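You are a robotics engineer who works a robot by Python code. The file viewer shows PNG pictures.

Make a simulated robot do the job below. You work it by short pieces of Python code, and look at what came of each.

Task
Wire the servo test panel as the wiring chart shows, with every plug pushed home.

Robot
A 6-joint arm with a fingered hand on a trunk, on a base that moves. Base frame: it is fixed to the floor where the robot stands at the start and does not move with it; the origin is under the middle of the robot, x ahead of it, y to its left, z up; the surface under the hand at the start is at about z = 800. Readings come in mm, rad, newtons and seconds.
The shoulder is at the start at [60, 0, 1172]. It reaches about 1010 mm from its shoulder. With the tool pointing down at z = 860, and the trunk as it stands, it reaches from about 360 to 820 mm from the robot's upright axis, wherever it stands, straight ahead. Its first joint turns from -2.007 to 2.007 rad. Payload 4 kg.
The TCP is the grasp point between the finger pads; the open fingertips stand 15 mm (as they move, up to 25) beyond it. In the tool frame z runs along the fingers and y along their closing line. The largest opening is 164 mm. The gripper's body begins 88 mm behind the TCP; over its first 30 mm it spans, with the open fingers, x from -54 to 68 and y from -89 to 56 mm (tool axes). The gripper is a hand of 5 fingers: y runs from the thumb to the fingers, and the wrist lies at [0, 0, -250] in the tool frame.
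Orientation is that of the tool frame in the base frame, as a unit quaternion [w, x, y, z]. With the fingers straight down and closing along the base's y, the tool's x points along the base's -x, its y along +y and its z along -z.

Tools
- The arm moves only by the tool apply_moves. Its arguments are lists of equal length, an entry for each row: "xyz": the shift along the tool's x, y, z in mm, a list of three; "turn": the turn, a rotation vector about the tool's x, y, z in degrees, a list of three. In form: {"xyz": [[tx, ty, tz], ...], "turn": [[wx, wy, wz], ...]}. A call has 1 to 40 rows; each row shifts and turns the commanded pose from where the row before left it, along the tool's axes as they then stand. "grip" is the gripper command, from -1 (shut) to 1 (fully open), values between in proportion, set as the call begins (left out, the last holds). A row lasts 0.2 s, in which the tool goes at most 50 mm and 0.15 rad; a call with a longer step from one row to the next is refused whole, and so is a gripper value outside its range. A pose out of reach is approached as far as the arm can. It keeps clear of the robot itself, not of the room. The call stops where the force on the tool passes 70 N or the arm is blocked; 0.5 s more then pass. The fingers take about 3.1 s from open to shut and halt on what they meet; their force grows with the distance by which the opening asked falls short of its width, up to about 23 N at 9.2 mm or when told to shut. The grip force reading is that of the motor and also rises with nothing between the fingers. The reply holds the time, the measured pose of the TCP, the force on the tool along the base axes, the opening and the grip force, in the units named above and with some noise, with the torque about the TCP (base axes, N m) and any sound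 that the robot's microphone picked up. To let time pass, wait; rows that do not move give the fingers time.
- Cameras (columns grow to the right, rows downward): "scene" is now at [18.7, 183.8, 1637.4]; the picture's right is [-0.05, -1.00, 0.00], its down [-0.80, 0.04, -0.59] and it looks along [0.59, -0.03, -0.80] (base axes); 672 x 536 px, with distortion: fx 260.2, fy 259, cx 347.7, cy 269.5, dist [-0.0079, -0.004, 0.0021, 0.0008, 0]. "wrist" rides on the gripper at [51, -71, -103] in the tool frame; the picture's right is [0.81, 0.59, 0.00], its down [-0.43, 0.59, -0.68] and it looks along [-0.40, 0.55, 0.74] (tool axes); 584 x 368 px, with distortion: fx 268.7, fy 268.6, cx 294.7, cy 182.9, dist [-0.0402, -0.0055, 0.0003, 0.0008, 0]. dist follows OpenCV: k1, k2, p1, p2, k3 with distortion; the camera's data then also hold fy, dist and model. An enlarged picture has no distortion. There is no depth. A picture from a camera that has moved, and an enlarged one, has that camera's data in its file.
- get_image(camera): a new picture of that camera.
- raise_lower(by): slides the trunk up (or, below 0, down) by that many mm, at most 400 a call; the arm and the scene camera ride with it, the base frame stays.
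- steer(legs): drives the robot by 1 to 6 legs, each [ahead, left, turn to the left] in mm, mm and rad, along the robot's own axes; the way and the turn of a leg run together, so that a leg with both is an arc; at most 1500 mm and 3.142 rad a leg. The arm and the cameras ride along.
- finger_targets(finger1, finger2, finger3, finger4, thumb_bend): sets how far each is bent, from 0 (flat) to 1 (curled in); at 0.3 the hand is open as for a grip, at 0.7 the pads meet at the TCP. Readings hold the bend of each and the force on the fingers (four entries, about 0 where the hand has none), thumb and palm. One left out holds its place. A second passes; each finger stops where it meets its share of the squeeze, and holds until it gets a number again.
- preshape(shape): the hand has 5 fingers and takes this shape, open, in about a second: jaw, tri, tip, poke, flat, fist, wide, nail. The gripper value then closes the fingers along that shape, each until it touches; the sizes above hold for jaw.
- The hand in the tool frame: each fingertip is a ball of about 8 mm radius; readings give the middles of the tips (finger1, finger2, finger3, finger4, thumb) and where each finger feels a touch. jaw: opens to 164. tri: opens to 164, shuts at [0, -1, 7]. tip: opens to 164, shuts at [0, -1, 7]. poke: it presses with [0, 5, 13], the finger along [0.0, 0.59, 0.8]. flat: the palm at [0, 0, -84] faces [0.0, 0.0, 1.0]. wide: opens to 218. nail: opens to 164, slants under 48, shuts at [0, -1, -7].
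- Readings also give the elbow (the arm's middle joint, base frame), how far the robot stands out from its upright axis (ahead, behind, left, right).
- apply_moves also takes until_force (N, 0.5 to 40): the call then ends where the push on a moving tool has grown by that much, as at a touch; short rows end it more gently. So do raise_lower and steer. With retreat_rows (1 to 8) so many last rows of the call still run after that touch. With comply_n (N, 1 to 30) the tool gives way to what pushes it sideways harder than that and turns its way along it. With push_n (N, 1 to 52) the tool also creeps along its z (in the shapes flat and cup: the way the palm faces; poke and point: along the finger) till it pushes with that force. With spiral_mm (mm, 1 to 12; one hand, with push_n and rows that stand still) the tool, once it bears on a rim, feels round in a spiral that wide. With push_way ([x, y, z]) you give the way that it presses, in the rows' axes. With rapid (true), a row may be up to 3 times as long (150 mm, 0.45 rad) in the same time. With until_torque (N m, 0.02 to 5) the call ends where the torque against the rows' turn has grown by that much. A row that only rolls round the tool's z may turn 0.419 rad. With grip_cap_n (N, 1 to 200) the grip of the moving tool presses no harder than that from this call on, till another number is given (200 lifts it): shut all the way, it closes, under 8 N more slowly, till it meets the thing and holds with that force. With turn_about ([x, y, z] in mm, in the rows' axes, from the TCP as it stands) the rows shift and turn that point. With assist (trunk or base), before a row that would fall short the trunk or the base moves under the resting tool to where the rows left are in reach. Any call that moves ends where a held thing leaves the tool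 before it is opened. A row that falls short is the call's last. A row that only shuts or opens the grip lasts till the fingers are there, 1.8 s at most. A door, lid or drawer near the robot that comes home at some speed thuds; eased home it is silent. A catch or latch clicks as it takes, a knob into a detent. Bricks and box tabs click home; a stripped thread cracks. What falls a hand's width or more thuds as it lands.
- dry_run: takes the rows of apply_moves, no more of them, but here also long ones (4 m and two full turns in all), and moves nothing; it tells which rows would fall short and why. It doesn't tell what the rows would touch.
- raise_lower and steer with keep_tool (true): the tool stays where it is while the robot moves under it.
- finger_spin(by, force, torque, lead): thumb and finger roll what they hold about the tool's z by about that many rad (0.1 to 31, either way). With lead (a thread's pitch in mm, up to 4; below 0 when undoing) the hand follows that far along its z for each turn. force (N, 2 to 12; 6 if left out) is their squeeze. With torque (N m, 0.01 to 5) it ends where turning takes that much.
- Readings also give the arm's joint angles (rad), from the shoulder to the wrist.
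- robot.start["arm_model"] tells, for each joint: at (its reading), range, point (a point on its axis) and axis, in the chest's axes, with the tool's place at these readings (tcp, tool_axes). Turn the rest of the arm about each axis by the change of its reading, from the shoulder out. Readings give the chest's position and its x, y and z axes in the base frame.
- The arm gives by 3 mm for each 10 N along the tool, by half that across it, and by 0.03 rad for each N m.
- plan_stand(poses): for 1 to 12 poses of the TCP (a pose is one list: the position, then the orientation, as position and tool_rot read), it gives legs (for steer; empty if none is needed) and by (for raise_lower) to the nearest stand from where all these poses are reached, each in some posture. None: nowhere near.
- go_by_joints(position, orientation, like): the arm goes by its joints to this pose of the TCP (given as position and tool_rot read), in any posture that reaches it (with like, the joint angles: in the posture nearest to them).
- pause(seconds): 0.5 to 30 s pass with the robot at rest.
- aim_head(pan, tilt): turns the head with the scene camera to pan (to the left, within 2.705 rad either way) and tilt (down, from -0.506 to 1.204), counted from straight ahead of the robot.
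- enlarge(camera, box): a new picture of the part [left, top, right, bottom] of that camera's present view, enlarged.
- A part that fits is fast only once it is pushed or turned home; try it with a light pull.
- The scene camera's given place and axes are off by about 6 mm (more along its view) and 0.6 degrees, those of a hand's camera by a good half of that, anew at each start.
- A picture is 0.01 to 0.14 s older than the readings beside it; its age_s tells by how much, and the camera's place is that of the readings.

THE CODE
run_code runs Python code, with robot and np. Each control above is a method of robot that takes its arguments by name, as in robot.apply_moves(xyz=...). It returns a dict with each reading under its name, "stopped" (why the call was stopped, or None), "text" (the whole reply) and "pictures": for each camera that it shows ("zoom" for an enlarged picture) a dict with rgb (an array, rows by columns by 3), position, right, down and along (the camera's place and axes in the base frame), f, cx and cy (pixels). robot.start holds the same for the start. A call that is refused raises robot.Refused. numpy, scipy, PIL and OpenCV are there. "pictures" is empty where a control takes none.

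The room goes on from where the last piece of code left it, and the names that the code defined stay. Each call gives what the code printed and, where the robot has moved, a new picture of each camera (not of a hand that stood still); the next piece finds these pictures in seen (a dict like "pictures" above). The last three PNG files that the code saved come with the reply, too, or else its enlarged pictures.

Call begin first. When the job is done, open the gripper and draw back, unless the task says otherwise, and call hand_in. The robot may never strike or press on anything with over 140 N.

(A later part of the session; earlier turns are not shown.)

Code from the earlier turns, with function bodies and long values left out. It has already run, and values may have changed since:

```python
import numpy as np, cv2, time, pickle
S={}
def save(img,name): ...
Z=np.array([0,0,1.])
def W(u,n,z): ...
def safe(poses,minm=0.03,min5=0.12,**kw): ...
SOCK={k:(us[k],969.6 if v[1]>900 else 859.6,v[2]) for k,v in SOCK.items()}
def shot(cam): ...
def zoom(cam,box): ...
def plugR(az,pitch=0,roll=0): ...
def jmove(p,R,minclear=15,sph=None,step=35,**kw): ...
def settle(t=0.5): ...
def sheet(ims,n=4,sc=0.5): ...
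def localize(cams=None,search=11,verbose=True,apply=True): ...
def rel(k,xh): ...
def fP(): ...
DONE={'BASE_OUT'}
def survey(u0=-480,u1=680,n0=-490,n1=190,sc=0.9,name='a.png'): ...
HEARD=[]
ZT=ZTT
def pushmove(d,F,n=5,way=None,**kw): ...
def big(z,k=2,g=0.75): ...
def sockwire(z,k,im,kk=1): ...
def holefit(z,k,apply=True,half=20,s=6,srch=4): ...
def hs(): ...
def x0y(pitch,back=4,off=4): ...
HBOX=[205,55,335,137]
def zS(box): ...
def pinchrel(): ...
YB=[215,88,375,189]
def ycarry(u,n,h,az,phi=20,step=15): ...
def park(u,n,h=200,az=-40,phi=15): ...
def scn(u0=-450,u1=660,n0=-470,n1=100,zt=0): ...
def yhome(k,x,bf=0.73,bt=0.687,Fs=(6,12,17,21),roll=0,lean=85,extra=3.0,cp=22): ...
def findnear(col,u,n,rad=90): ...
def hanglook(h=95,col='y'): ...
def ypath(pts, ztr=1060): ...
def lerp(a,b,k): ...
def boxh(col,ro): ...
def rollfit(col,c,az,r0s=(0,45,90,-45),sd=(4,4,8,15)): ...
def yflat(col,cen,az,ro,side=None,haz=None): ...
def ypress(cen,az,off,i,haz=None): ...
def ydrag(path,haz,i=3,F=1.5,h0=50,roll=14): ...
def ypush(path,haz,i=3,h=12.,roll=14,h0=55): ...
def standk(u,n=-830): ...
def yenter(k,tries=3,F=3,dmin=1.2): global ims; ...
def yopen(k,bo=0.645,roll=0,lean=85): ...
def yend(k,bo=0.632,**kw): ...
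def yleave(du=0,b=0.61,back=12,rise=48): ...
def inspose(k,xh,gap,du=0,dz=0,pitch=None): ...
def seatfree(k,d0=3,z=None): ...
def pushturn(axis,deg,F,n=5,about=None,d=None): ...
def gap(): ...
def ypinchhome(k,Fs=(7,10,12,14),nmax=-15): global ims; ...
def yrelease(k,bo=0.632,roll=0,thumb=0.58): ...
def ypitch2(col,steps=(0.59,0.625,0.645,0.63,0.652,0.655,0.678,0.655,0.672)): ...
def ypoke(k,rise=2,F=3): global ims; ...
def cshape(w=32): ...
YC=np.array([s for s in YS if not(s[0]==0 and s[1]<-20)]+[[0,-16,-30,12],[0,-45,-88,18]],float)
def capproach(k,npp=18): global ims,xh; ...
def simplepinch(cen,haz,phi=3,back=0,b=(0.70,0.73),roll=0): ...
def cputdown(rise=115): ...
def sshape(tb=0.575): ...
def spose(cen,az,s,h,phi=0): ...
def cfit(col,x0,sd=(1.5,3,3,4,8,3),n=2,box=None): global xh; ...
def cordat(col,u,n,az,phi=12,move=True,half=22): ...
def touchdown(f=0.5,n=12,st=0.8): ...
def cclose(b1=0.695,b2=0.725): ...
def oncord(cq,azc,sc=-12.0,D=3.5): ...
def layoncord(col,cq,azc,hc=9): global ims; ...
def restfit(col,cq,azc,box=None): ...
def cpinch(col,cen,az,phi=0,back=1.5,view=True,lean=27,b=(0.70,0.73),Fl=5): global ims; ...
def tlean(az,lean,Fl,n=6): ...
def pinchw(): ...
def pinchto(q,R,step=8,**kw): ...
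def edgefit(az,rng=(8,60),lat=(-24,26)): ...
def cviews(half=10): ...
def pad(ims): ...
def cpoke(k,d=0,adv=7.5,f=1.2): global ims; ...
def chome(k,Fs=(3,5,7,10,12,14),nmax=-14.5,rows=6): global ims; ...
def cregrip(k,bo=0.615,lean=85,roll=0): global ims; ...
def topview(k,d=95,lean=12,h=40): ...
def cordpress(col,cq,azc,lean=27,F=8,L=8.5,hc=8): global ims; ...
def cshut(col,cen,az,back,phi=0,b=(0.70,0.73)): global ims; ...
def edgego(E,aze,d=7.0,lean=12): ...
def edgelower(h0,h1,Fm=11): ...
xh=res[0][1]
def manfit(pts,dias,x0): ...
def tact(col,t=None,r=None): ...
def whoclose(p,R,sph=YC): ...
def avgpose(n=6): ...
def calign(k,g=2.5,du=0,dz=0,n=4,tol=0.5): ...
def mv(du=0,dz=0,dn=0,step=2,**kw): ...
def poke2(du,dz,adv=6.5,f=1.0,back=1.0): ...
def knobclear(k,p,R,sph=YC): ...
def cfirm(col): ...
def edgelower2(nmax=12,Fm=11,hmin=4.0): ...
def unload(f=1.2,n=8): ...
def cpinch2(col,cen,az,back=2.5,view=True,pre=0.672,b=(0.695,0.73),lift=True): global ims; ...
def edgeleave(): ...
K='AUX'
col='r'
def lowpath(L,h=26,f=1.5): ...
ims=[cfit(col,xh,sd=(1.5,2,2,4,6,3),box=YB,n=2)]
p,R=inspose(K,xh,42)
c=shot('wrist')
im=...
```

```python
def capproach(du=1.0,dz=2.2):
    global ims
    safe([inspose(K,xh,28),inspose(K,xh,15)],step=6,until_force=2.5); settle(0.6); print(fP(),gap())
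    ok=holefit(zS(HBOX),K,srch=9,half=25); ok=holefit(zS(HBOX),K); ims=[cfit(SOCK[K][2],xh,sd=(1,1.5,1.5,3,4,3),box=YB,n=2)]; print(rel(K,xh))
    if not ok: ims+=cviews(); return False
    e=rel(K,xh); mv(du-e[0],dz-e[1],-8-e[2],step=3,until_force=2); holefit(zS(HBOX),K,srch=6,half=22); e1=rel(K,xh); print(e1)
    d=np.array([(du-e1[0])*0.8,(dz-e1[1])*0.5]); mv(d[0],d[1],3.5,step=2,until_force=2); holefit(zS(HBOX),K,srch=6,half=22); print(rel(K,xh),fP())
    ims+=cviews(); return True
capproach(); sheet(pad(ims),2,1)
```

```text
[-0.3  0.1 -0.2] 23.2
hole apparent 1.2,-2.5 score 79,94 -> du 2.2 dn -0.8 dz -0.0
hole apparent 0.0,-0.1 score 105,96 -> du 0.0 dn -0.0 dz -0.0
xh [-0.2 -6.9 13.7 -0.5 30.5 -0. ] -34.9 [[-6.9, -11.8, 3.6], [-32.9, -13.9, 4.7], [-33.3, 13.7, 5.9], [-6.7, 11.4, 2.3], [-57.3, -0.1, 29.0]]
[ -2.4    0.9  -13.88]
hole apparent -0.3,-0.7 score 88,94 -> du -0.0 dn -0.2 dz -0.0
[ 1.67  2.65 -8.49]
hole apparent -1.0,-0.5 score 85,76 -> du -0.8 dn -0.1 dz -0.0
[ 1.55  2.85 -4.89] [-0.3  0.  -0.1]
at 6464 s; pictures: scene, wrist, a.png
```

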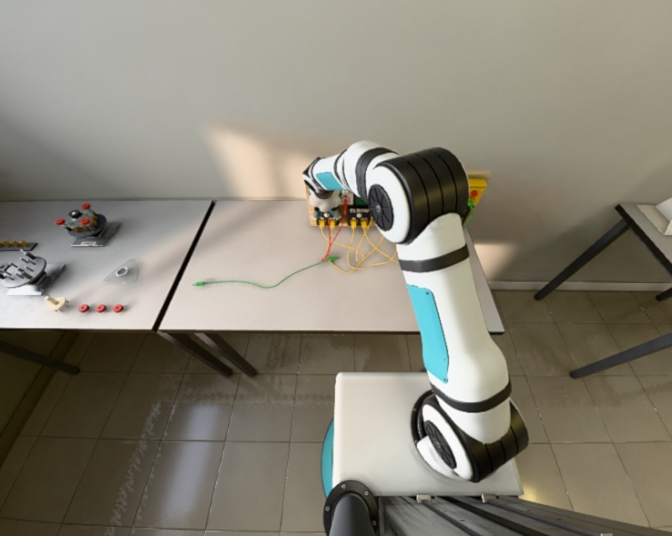

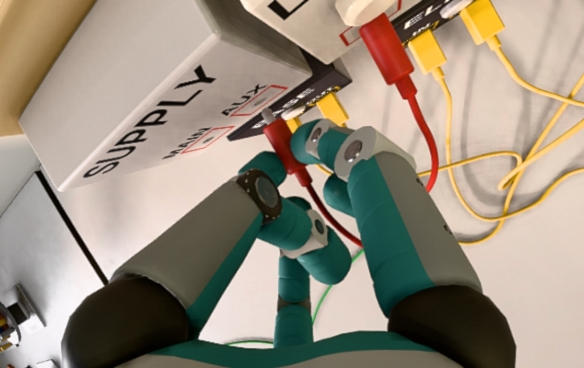

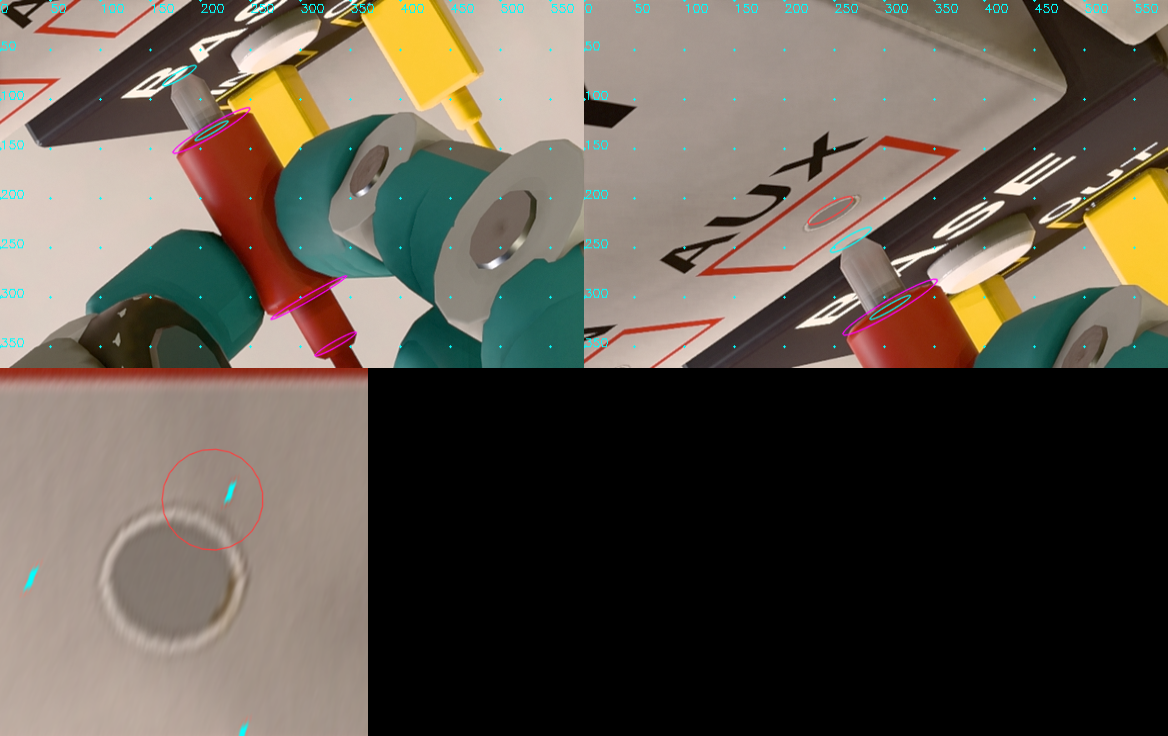

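```python
ims=[]; poke2(-0.4,-0.4,back=-1.5,adv=8); print(pinchrel()); sheet(ims,1,1)
```

```text
poke True [ 1.76  2.85 -3.41] [0.9  2.95 1.16] [ 0.7 -0.  -0.4] [5.7, 0.1, 0.0, 5.5, 0.0, 0.1] 23.5
[  0.7 -29.3   4.6]
at 6467 s; pictures: scene, wrist, a.png
```

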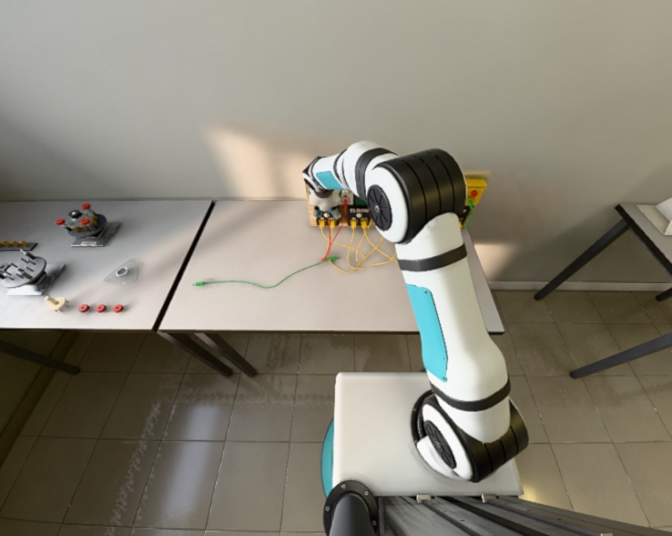

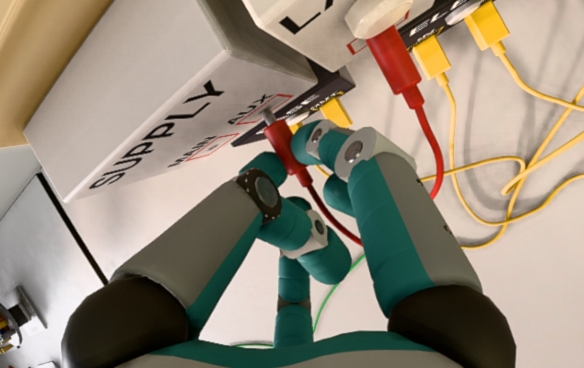

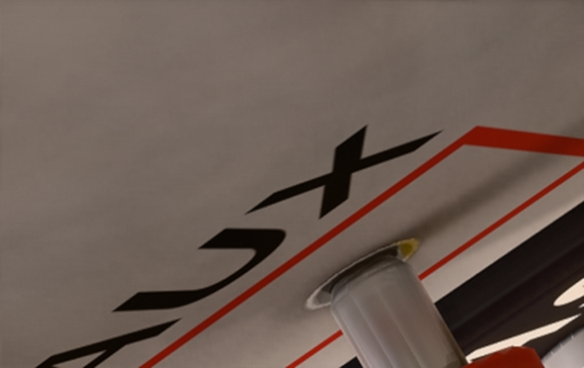

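```python
ims=[]; ok=chome(K,Fs=(2.5,4.5),nmax=-20)
pushmove(-Z*1.2,5,5); settle(0.5); print(pinchrel(),fP(),gap())
ok=chome(K,Fs=(6.5,8),nmax=-21); print(ok,hs()); sheet(ims,2,1)
```

```text
2.5 [  0.6 -27.1   3. ] [ 0.7  0.1 -2.3] [5.9, 0.1, 0.0, 5.7, 0.1, 0.1] 23.5
4.5 [  1.3 -26.9   3.1] [ 0.1  0.2 -3.4] [6.1, 0.0, 0.0, 5.9, 0.0, 0.0] 23.2
[  1.4 -27.4   1.8] [-0.1  0.4 -4.5] 23.3
6.5 [  0.4 -25.4   0.7] [ 0.4  0.5 -5.2] [6.4, 0.1, 0.0, 6.3, 0.0, 0.0] 23.4
8 [ -0.2 -24.2   1. ] [ 0.2  0.7 -6.7] [6.6, 0.0, 0.0, 6.7, 0.1, 0.1] 22.5
False b[0.69, 0.68, 0.68, 0.68, 1.0] f[6.6, 0.0, 0.0, 6.7, 0.1] tips[[10.3, 1.2, 6.7], [13.4, 19.2, -7.0], [-14.2, 18.7, -8.2], [-12.2, 1.8, 8.3], [-0.1, 28.1, -40.5]] touch[[-5.7, 0.6, 1.1], None, None, [5.4, 0.4, -0.1], None]
at 6477 s; pictures: scene, wrist, a.png
```

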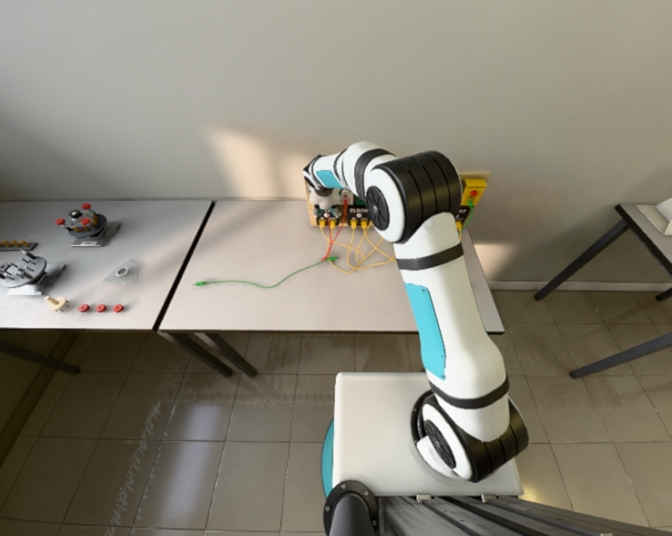

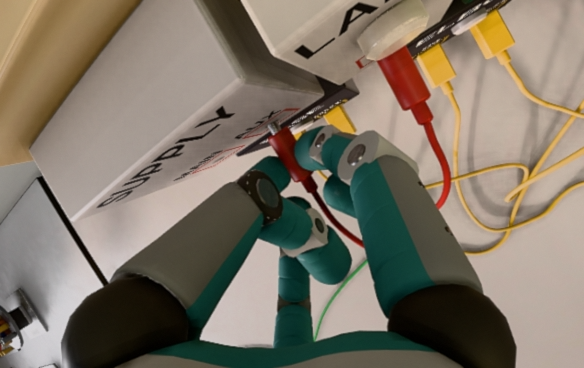

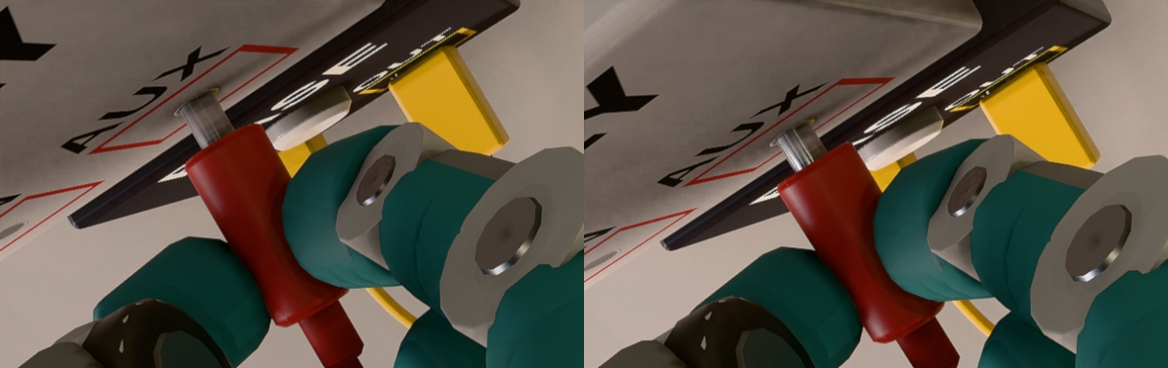

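```python
ims=[]; ok=chome(K,Fs=(9.3,),nmax=-20)
def pulltest():
    pushmove(Z*0,1,8); settle(0.5); print(pinchrel(),fP(),gap()); held=False
    for i in range(6):
        mv(dn=-0.8,dz=np.clip(fP()[1]*0.5,-0.6,0.6),step=0.8); print(pinchrel(),fP(),gap())
        if fP()[2]>0.8: held=True; break
    ims.append(zoom('wrist',YB)['rgb'])
    pushmove(Z*np.clip(fP()[1]*0.8,-1.5,1.5),4,6); settle(0.5); print(pinchrel(),fP()); return held
held=pulltest(); print(held); sheet(ims,2,1)
```

```text
9.3 [  0.6 -24.9   0.9] [-0.1  0.8 -7. ] [6.7, 0.0, 0.0, 6.9, 0.0, 0.0] 23.0
[  0.1 -24.2   2.1] [ 0.7 -0.1 -2.3] 21.7
[  0.  -23.8   3.2] [ 0.4 -0.  -2. ] 21.8
[  0.5 -25.    3. ] [ 0.2  0.6 -1.5] 21.8
[ -0.5 -24.5   0.7] [ 0.   0.  -0.1] 22.0
[ -0.5 -24.5   0.6] [ 0.4  0.3 -0. ] 22.0
[ -0.2 -26.5   4.1] [ 0.2 -0.2  1.9] 22.1
[  0.1 -24.    3.2] [-0.   0.8 -3.2]
True
at 6489 s; pictures: scene, wrist, a.png
```

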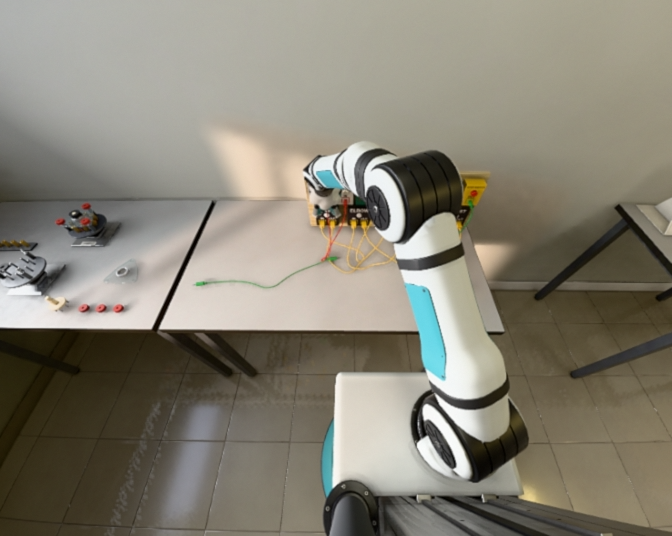

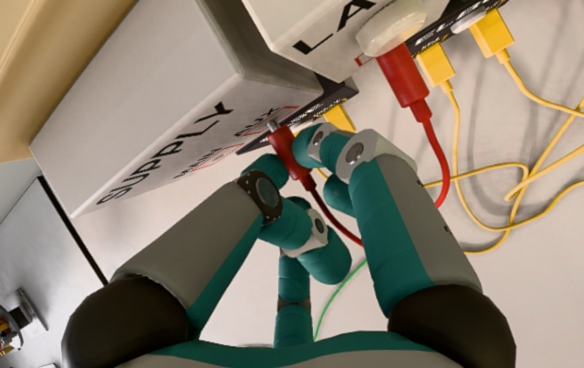

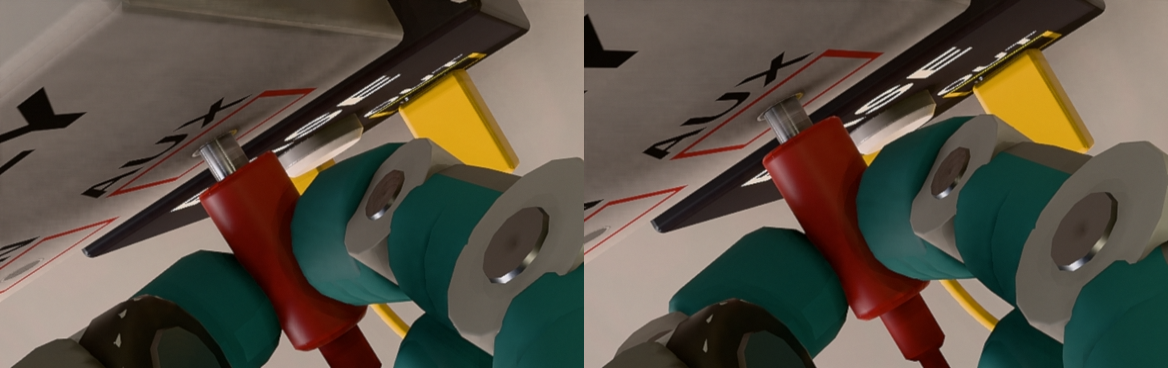

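```python
pushmove(-Z*0.5,6.5,6); settle(0.5); print(pinchrel(),fP())
ims=[]; S['deep']=False
x=cregrip(K); print(x); ims.append(shot('wrist')['rgb']); sheet(ims,2,1)
```

```text
[  0.6 -24.4   1.3] [ 0.2  0.8 -6.2]
open [0.0, 0.0, 0.0, 0.0, 0.0, 0.0] [ 0.4  0.3 -0.5]
None [ -1.2 -38.4  -0.6] [-0.2  0.2  0.2] [0.0, 0.0, 0.1, 0.0, 0.0, 0.0]
no frames
hole apparent 0.2,0.0 score 43,32 -> du 0.2 dn 0.0 dz 0.0
seat [ 3.6  0.2  6.2  0.  -0.  -0.1] -39.0 of 9.0
[ 3.605  0.214  6.245  0.005 -0.02  -0.066]
at 6509 s; pictures: scene, wrist, a.png
```

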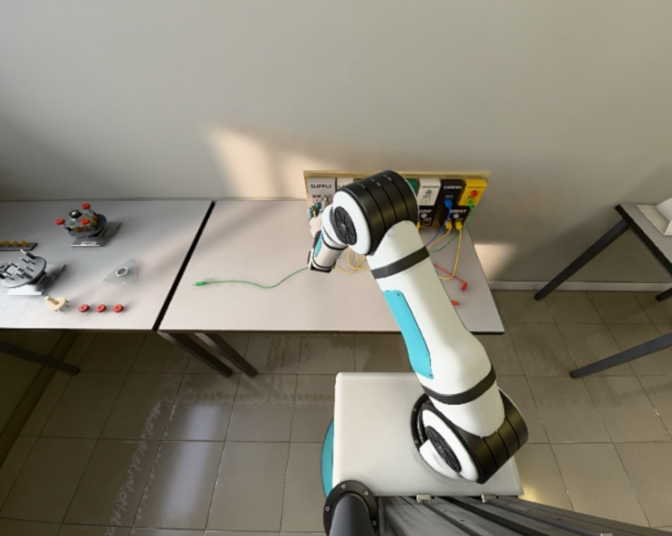

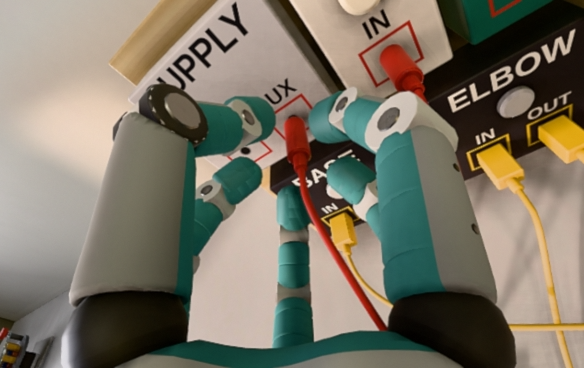

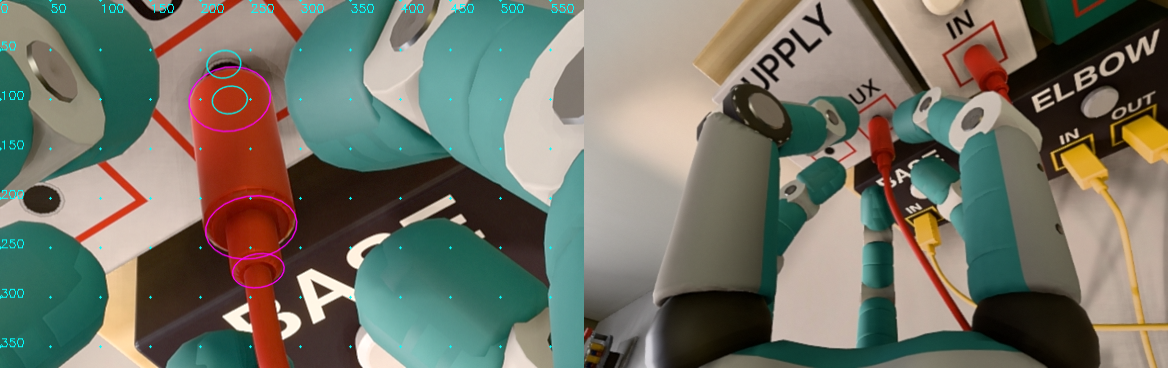

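```python
ims=[]; S['dzs']=-1.0; ok=yhome(K,x,extra=5.0,bt=0.70); print(ok,HEARD[-2:])
if ok:
    x=yopen(K); print(x); ims.append(shot('wrist')['rgb'])
sheet(ims,2,1)
```

```text
[ -0.5 -39.7  -0.1]
b[0.7, 0.69, 0.69, 0.7, 0.7] f[6.3, 5.2, 4.9, 6.4, 6.0] tips[[7.9, -1.6, 6.2], [6.7, 8.0, 7.2], [-7.3, 7.9, 6.3], [-7.8, -2.6, 6.0], [-0.2, -9.0, 8.2]] touch[[-4.9, 0.7, 1.5], [-5.0, -4.2, -2.1], [4.1, -3.6, 0.1], [4.8, 1.2, 1.2], [-0.8, 3.9, 3.0]] [-0.   0.6 -0.7] [ 44. -40.  24.]
6 [ 0.1  1.4 -5.9] [ 48. -30. -17.] [  0.2 -38.7  -1.2] [7.4, 5.0, 5.5, 7.7, 10.7, 0.0]
12 [ -0.3   1.1 -10.8] [50. 10. -7.] [  0.2 -37.7  -0.5] [9.3, 6.0, 5.9, 8.8, 11.4, 0.0]
HEARD 6518.9 snap
17 [  0.    3.5 -18.4] [81. 20. -1.] [  0.3 -33.5   1. ] [6.6, 6.6, 6.2, 9.4, 14.4, 0.0]
home [  0.2   3.  -13.9] [  0.4 -33.7   1.3]
True [(6335.6, 'snap'), (6518.9, 'snap')]
open [0.1, 0.1, 0.0, 0.0, 0.1, 0.0] [ 0.1  0.1 -0.2]
hole apparent -0.4,0.4 score 63,55 -> du -0.6 dn 0.5 dz 0.1
seat [ 9.7 -1.4  4.   0.  -0.2  0. ] -36.7 of 9.0
[ 9.664 -1.446  3.966  0.001 -0.188  0.014]
at 6527 s; pictures: scene, wrist, a.png
```

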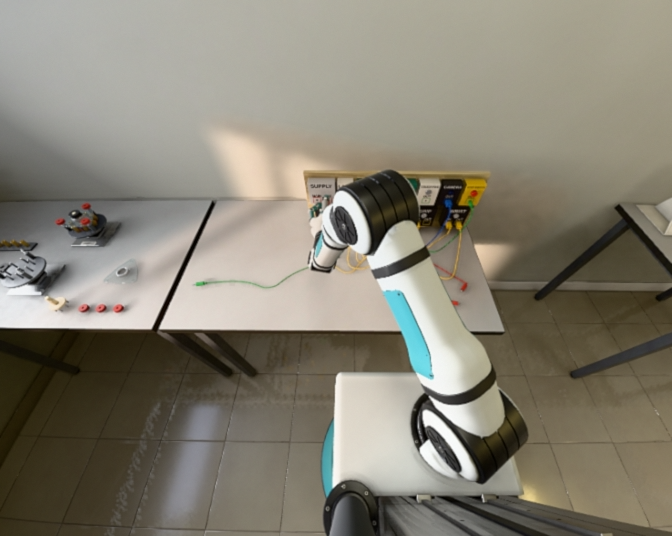

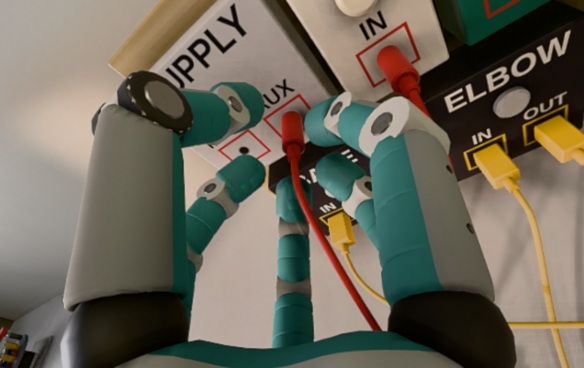

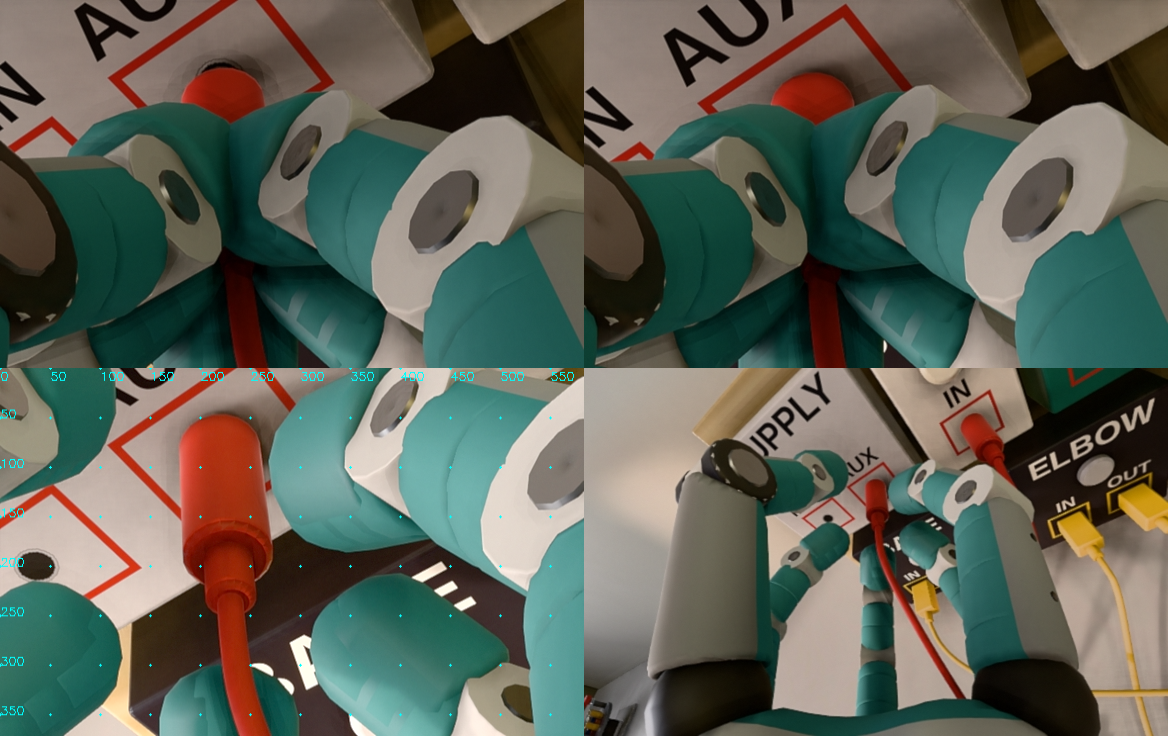

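```python
print(yleave(du=0))
park(250,-330,230,-60,10); cshape(32)
park(560,-380,260,-90,10)
survey(-480,680,-490,-30,1.0,'b.png'); print(DONE,len(DONE))
```

```text
True
b[0.64, 0.68, 0.68, 0.64, 1.0] f[0.0, 0.1, 0.0, 0.0, 0.1] tips[[20.6, -5.8, 7.4], [14.0, 18.8, -8.2], [-13.6, 19.7, -7.3], [-19.5, -6.0, 7.0], [-0.3, 28.7, -39.7]] touch[None, None, None, None, None]
{'SH_IN', 'BASE_IN', 'LAMP', 'WR_OUT', 'WR_IN', 'ELB_IN', 'SW', 'BASE_OUT', 'SH_OUT', 'BUS', 'GRIP_IN', 'USB', 'ELB_OUT', 'STOP', 'CAM', 'AUX'} 16
at 6556 s; pictures: scene, wrist, b.png
```

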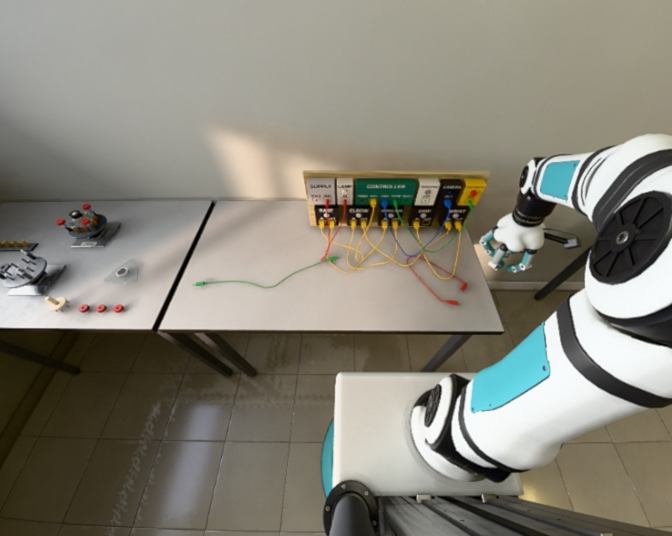

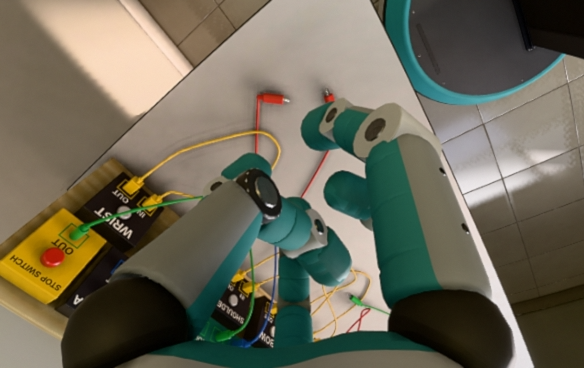

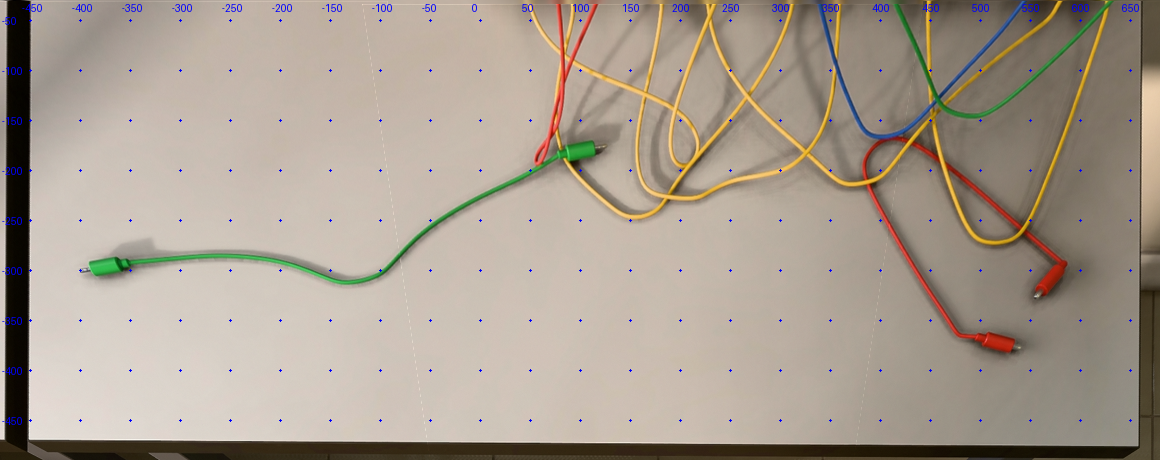

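```python
K='POWER'; col='r'
cen,az=findnear('r',518,-372,32)
park(515,-385,150,-100,10)
ims=[]; ok=cpinch2('r',W(514,-370,ZT+6.5),-103,back=2.5); print(ok); sheet(ims,2,1)
```

```text
[(515.0, -373.0, -102.0, 13.7)]
table pose [ 510.  -368.5 -104.3] 5.9 [ 510.  -368.5 -104.2    0.3] -50.6
pre [[-4.2, -12.3, 16.6], [-4.5, 14.7, 15.7]]
down [[-4.9, -15.5, 10.3], [-5.8, 11.7, 10.8]] [4.3, 0.0, 0.0, 0.5, 0.1, 0.0] [ 0.   3.4 -0.3]
shut [[-7.5, -11.7, 10.2], [-7.6, 12.0, 10.1]] [ 0.7  3.  -0.6] [6.8, 0.0, 0.0, 6.2, 0.0, 0.0] 23.7
shut [[-8.0, -10.4, 10.4], [-8.1, 11.8, 10.1]] [ 1.1  2.2 -0.3] [7.5, 0.0, 0.0, 7.8, 0.0, 0.0] 22.2
b[0.68, 0.68, 0.68, 0.68, 1.0] f[6.3, 0.0, 0.0, 6.6, 0.0] tips[[11.2, -0.7, 6.4], [14.0, 18.8, -8.2], [-13.6, 19.7, -7.3], [-11.0, -2.3, 6.9], [0.4, 28.2, -41.1]] touch[[-4.8, -1.5, 2.6], None, None, [4.6, 0.5, 2.1], None] 22.2
xh [-0.4 -7.4 13.1  4.4 14.9 -0. ] -21.8 [[-9.1, -10.9, 4.8], [-31.8, -12.0, 13.9], [-30.3, 15.6, 12.8], [-5.7, 11.1, 4.7], [-48.2, 2.9, 43.2]]
True
at 6585 s; pictures: scene, wrist, a.png
```

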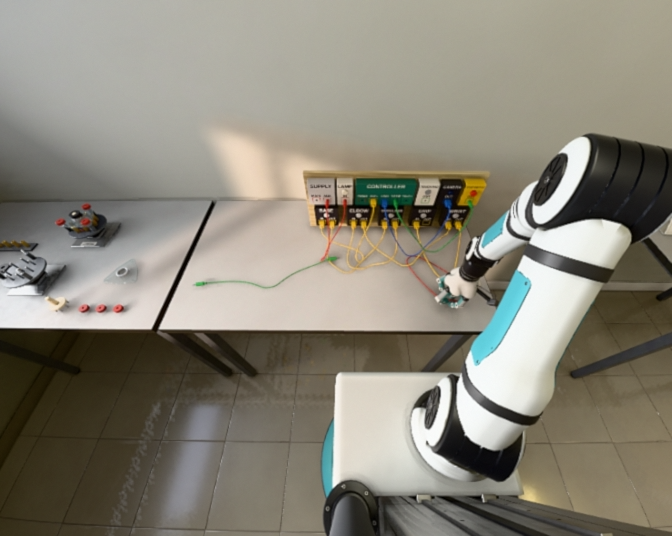

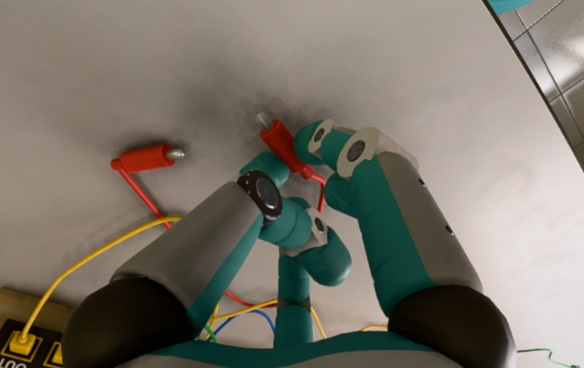

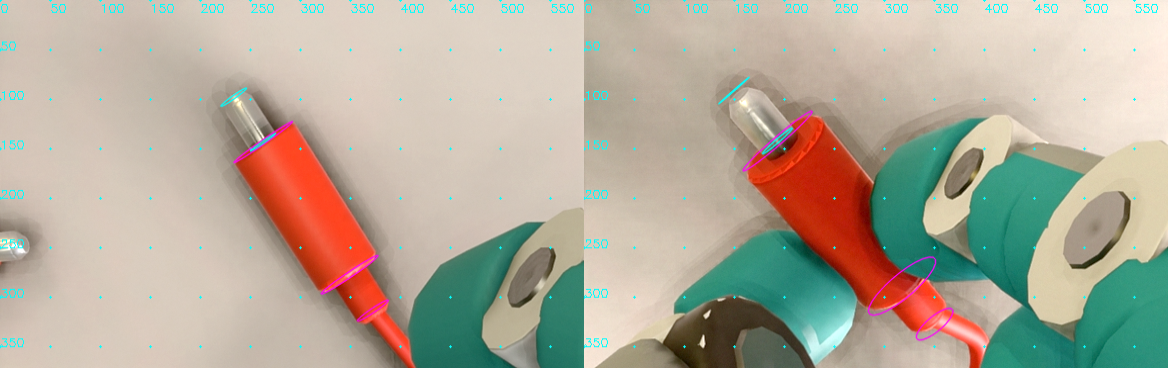

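```python
xh=np.array([-0.3,-7.4,12.2,1.5,3,0.])
lowpath([(505,-395,-135,5),(490,-425,-165,10),(478,-447,-180,14)],h=25,f=1.5)
E,aze=edgefit(180); ims=[S['ov'],cfit(col,xh,sd=(1.5,2,2,4,4,3),box=YB)]
edgego(E,aze,d=7.6,lean=15); edgelower2(9); ims.append(zoom('wrist',YB)['rgb']); print(hs()); sheet(ims,2,1)
```

```text
None [ 505. -397.  825.] [-0.  -0.1 -0.1] [6.1, 0.0, 0.0, 6.5, 0.0, 0.0] 22.2
None [ 489. -423.  822.] [0.  0.2 0.2] [6.2, 0.1, 0.0, 6.2, 0.0, 0.0] 22.2
None [ 478. -448.  826.] [ 0.2 -0.3 -0.1] [6.0, 0.1, 0.1, 6.2, 0.1, 0.0] 22.2
edge [ 478.1 -468.5  799.7] az 179.9 21 25
xh [ 0.1 -8.  12.3  0.7  5.4  0. ] -27.1 [[-7.9, -11.0, 5.2], [-28.7, -13.6, 17.9], [-29.2, 14.0, 16.9], [-6.0, 11.1, 4.9], [-41.0, 0.2, 49.8]]
at 6.9 12.8 [-0.2 -0.  -0. ] 22.2
8.3 12.9 [-0.1  0.   0.1] [6.0, 0.0, 0.0, 6.3] 22.2
7.9 12.6 [ 0.  -0.2  0.1] [6.0, 0.0, 0.0, 6.2] 22.2
10.2 12.0 [-0.2  0.3 -0.2] [6.6, 0.1, 0.0, 6.4] 22.9
10.4 11.5 [-0.   1.  -0.5] [6.6, 0.0, 0.1, 6.8] 22.9
10.2 9.8 [0.6 1.  0. ] [6.5, 0.0, 0.0, 7.1] 22.9
10.0 8.8 [ 0.7  2.6 -1.8] [7.2, 0.0, 0.0, 8.2] 23.1
10.6 8.6 [ 1.1  3.4 -1.9] [7.3, 0.1, 0.1, 8.5] 22.9
9.9 7.9 [ 1.   2.7 -1.2] [7.5, 0.0, 0.0, 8.6] 21.6
10.8 7.6 [ 0.5  4.5 -1. ] [8.5, 0.0, 0.1, 8.7] 23.4
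b[0.68, 0.68, 0.68, 0.68, 1.0] f[8.5, 0.0, 0.1, 8.7, 0.0] tips[[12.4, -3.8, 7.0], [14.0, 18.8, -8.2], [-13.6, 19.7, -7.3], [-11.0, -2.8, 8.2], [0.4, 28.2, -41.1]] touch[[-5.8, 1.2, 2.0], None, None, [4.7, 0.9, 0.9], None]
at 6606 s; pictures: scene, wrist, a.png
```

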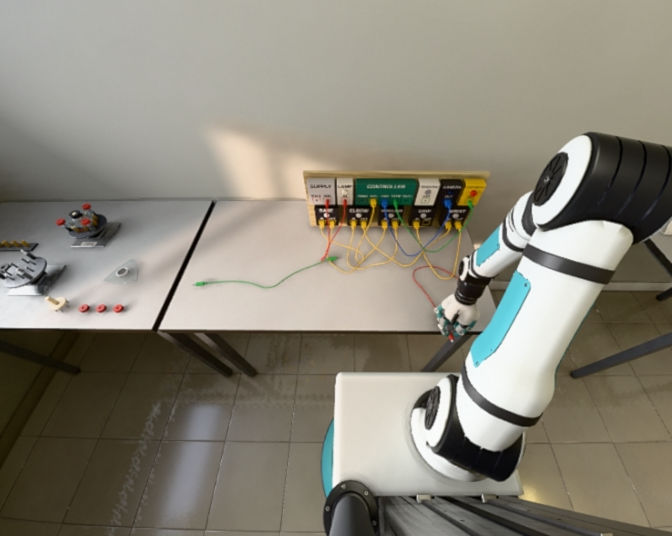

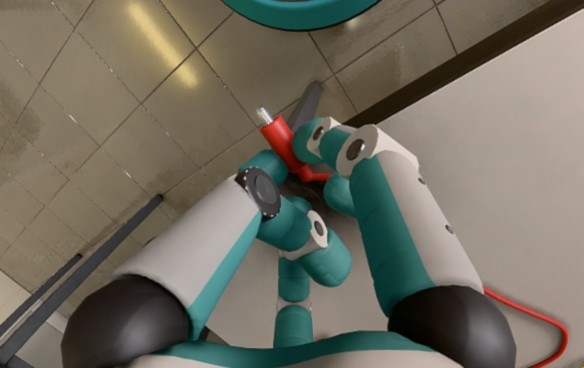

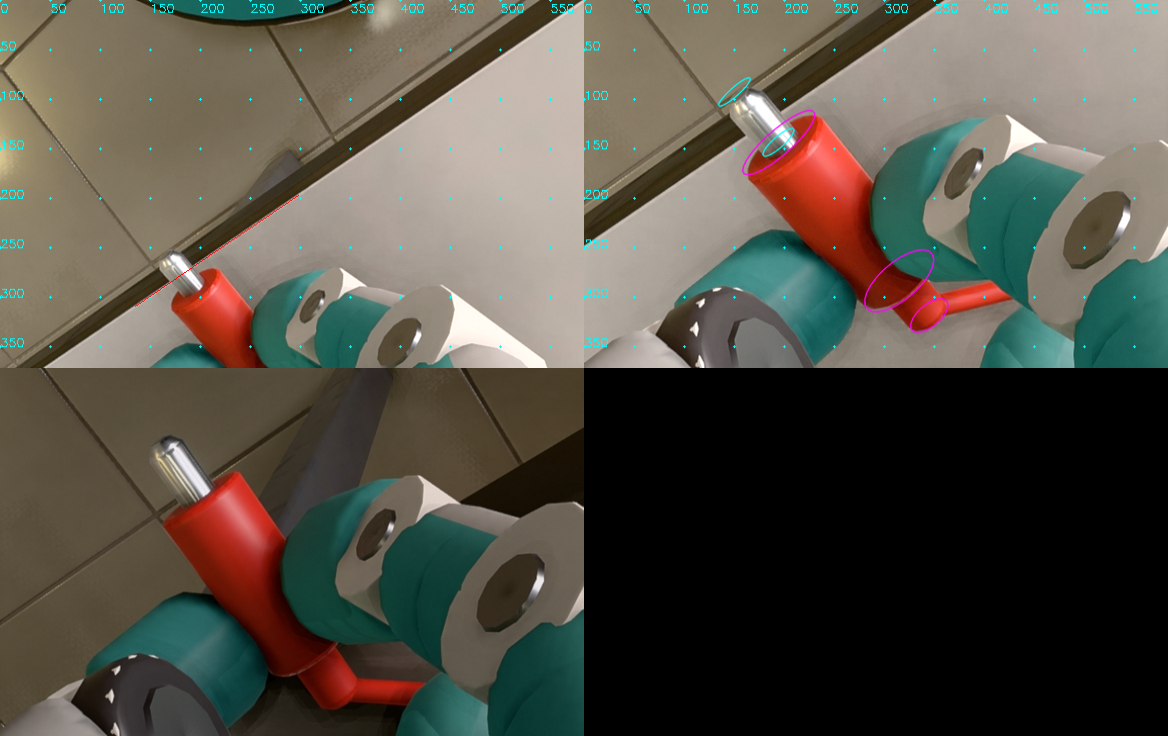

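```python
mv(dz=3,step=1.5); mv(dn=2.2,step=1); print(fP(),round((pinchw()-E)@plugR(aze)[:,0],1))
edgelower2(8); ims=[zoom('wrist',YB)['rgb']]; print(hs())
ims.append(cfit(col,x0y(35,7,2.5),sd=(1.5,2,2,5,10,3),box=YB,n=2)); sheet(ims,2,1)
```

```text
[ 1.2  1.1 -2.8] 9.1
8.5 9.2 [ 1.2  2.5 -3. ] [6.8, 0.0, 0.0, 8.2] 22.1
8.5 9.2 [ 0.8  2.4 -3.3] [6.8, 0.1, 0.0, 8.2] 22.1
8.9 8.1 [ 0.7  3.  -2.7] [7.0, 0.0, 0.0, 8.4] 21.9
9.6 8.0 [ 1.   6.  -2.9] [8.6, 0.1, 0.0, 9.6] 21.4
9.3 5.6 [ 0.7  7.5 -3.3] [9.2, 0.0, 0.0, 9.9] 21.0
9.3 5.6 [ 0.9  7.7 -3.1] [9.1, 0.1, 0.0, 10.1] 21.0
10.3 5.2 [-0.3  8.1 -3.6] [10.3, 0.0, 0.0, 9.5] 23.3
10.7 5.1 [-0.9  8.5 -4.1] [10.4, 0.0, 0.0, 9.4] 23.1
b[0.67, 0.68, 0.68, 0.67, 1.0] f[10.4, 0.0, 0.0, 9.4, 0.1] tips[[11.8, -4.7, 8.1], [14.0, 18.8, -8.2], [-13.6, 19.7, -7.3], [-11.3, -5.3, 7.3], [0.4, 28.2, -41.1]] touch[[-4.8, 0.7, -0.3], None, None, [5.1, 2.3, 0.0], None]
xh [  0.2 -10.3  14.6   0.6  31.7   0. ] -29.9 [[-8.3, -11.5, 2.6], [-36.9, -13.4, 4.1], [-36.9, 14.2, 2.8], [-8.0, 11.6, 3.6], [-62.0, 0.5, 27.1]]
at 6616 s; pictures: scene, wrist, a.png
```

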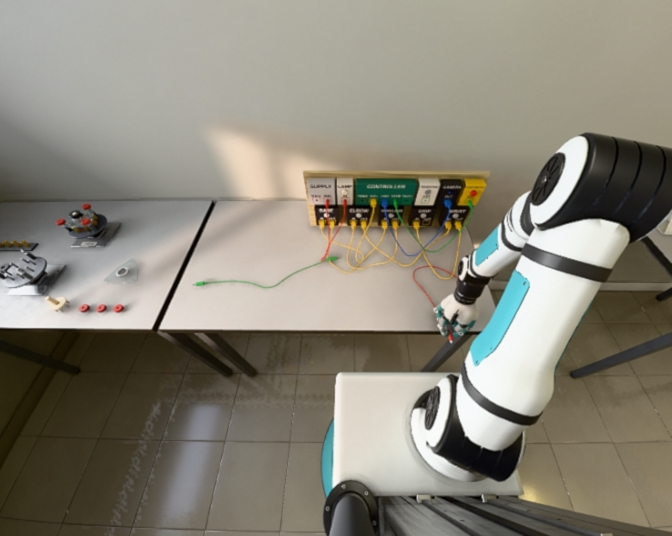

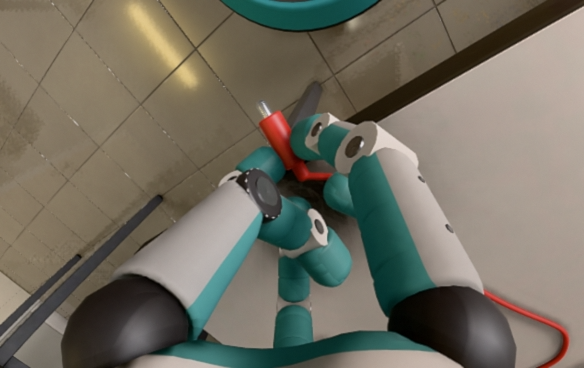

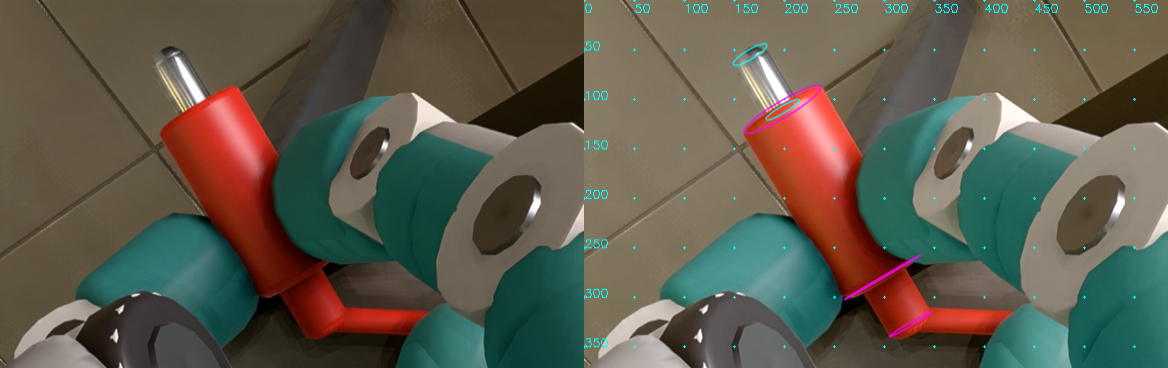

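```python
for i in range(3):
    mv(dz=-0.9,dn=-0.4,step=1); print(round(pinchw()[2]-ZT,1),fP(),S['r']['finger forces'][:4],gap())
    if fP()[1]>11 or gap()<20: break
ims=[zoom('wrist',YB)['rgb']]
edgeleave()
ims.append(cfit(col,x0y(33,8,2.5),sd=(1.5,2,2,5,10,3),box=YB,n=2)); sheet(ims,2,1)
```

```text
2.4 [-0.7  6.3 -3.7] [9.3, 0.0, 0.0, 8.2] 23.7
2.0 [-0.5  5.9 -4. ] [9.3, 0.0, 0.0, 8.2] 24.1
1.3 [-0.3  7.3 -2.8] [8.7, 0.0, 0.1, 8.1] 24.2
b[0.68, 0.68, 0.68, 0.68, 1.0] f[6.6, 0.0, 0.1, 6.8, 0.0] tips[[11.6, -2.1, 7.1], [14.0, 18.8, -8.2], [-13.6, 19.7, -7.3], [-10.9, -2.1, 8.3], [0.4, 28.2, -41.1]] touch[[-4.4, -0.7, 1.1], None, None, [4.7, -0.1, -0.5], None] 22.5 [ 0.  -0.1 -0.1]
xh [ 0.8 -8.2 13.6 -0.8 31.5 -0. ] -31.2 [[-8.4, -10.9, 2.3], [-34.2, -13.7, 4.4], [-34.9, 13.9, 3.2], [-8.1, 11.6, 1.3], [-59.6, -0.5, 27.6]]
at 6625 s; pictures: scene, wrist, a.png
```

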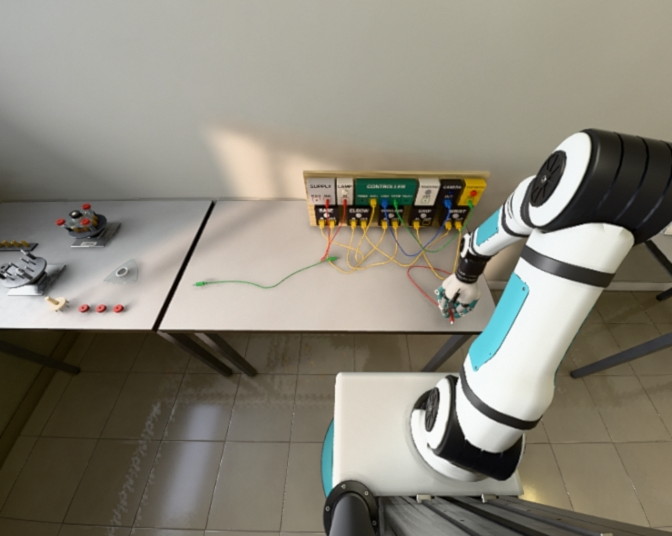

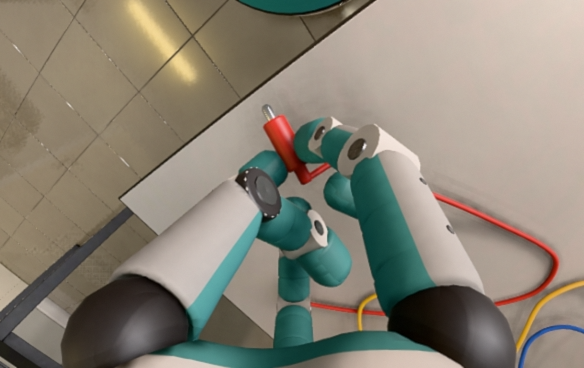

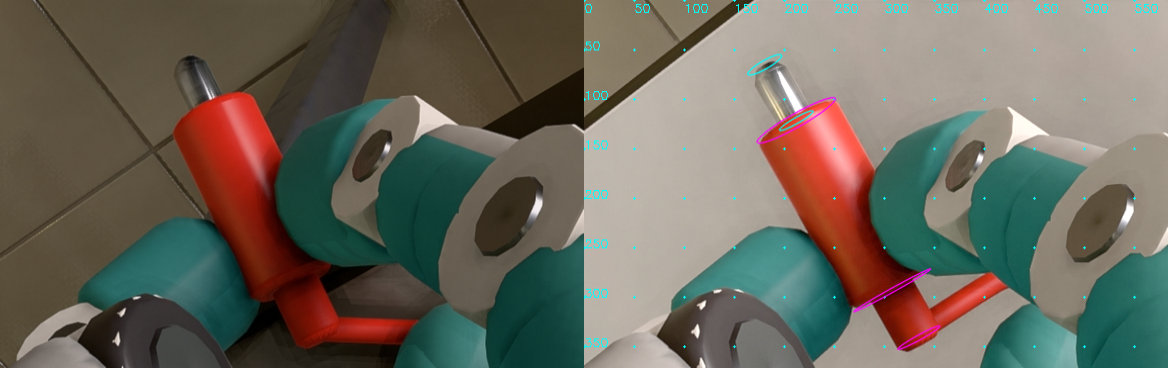

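```python
lowpath([(380,-438,188,26),(280,-430,170,28)],h=48,f=1.5)
standk(120,-850)
lowpath([(170,-425,135,30),(70,-420,105,30)],h=48,f=1.5)
save(scn(-100,660,-470,-30,100),'a.png')
```

```text
None [ 379. -438.  849.] [ 0.2 -0.1  0.2] [6.8, 0.1, 0.0, 6.7, 0.0, 0.0] 22.5
None [ 279. -429.  848.] [-0.3 -0.1  0.2] [6.6, 0.1, 0.0, 6.8, 0.1, 0.0] 22.7
stand None [ 122.17 -850.88   -0.01 1128.3 ]
None [ 170. -425.  846.] [ 0.1 -0.2  0.6] [6.5, 0.0, 0.0, 6.8, 0.0, 0.1] 22.7
None [  68. -419.  849.] [-0.   0.2 -0.1] [6.4, 0.1, 0.0, 6.7, 0.0, 0.0] 22.7
at 6651 s; pictures: scene, wrist, a.png
```

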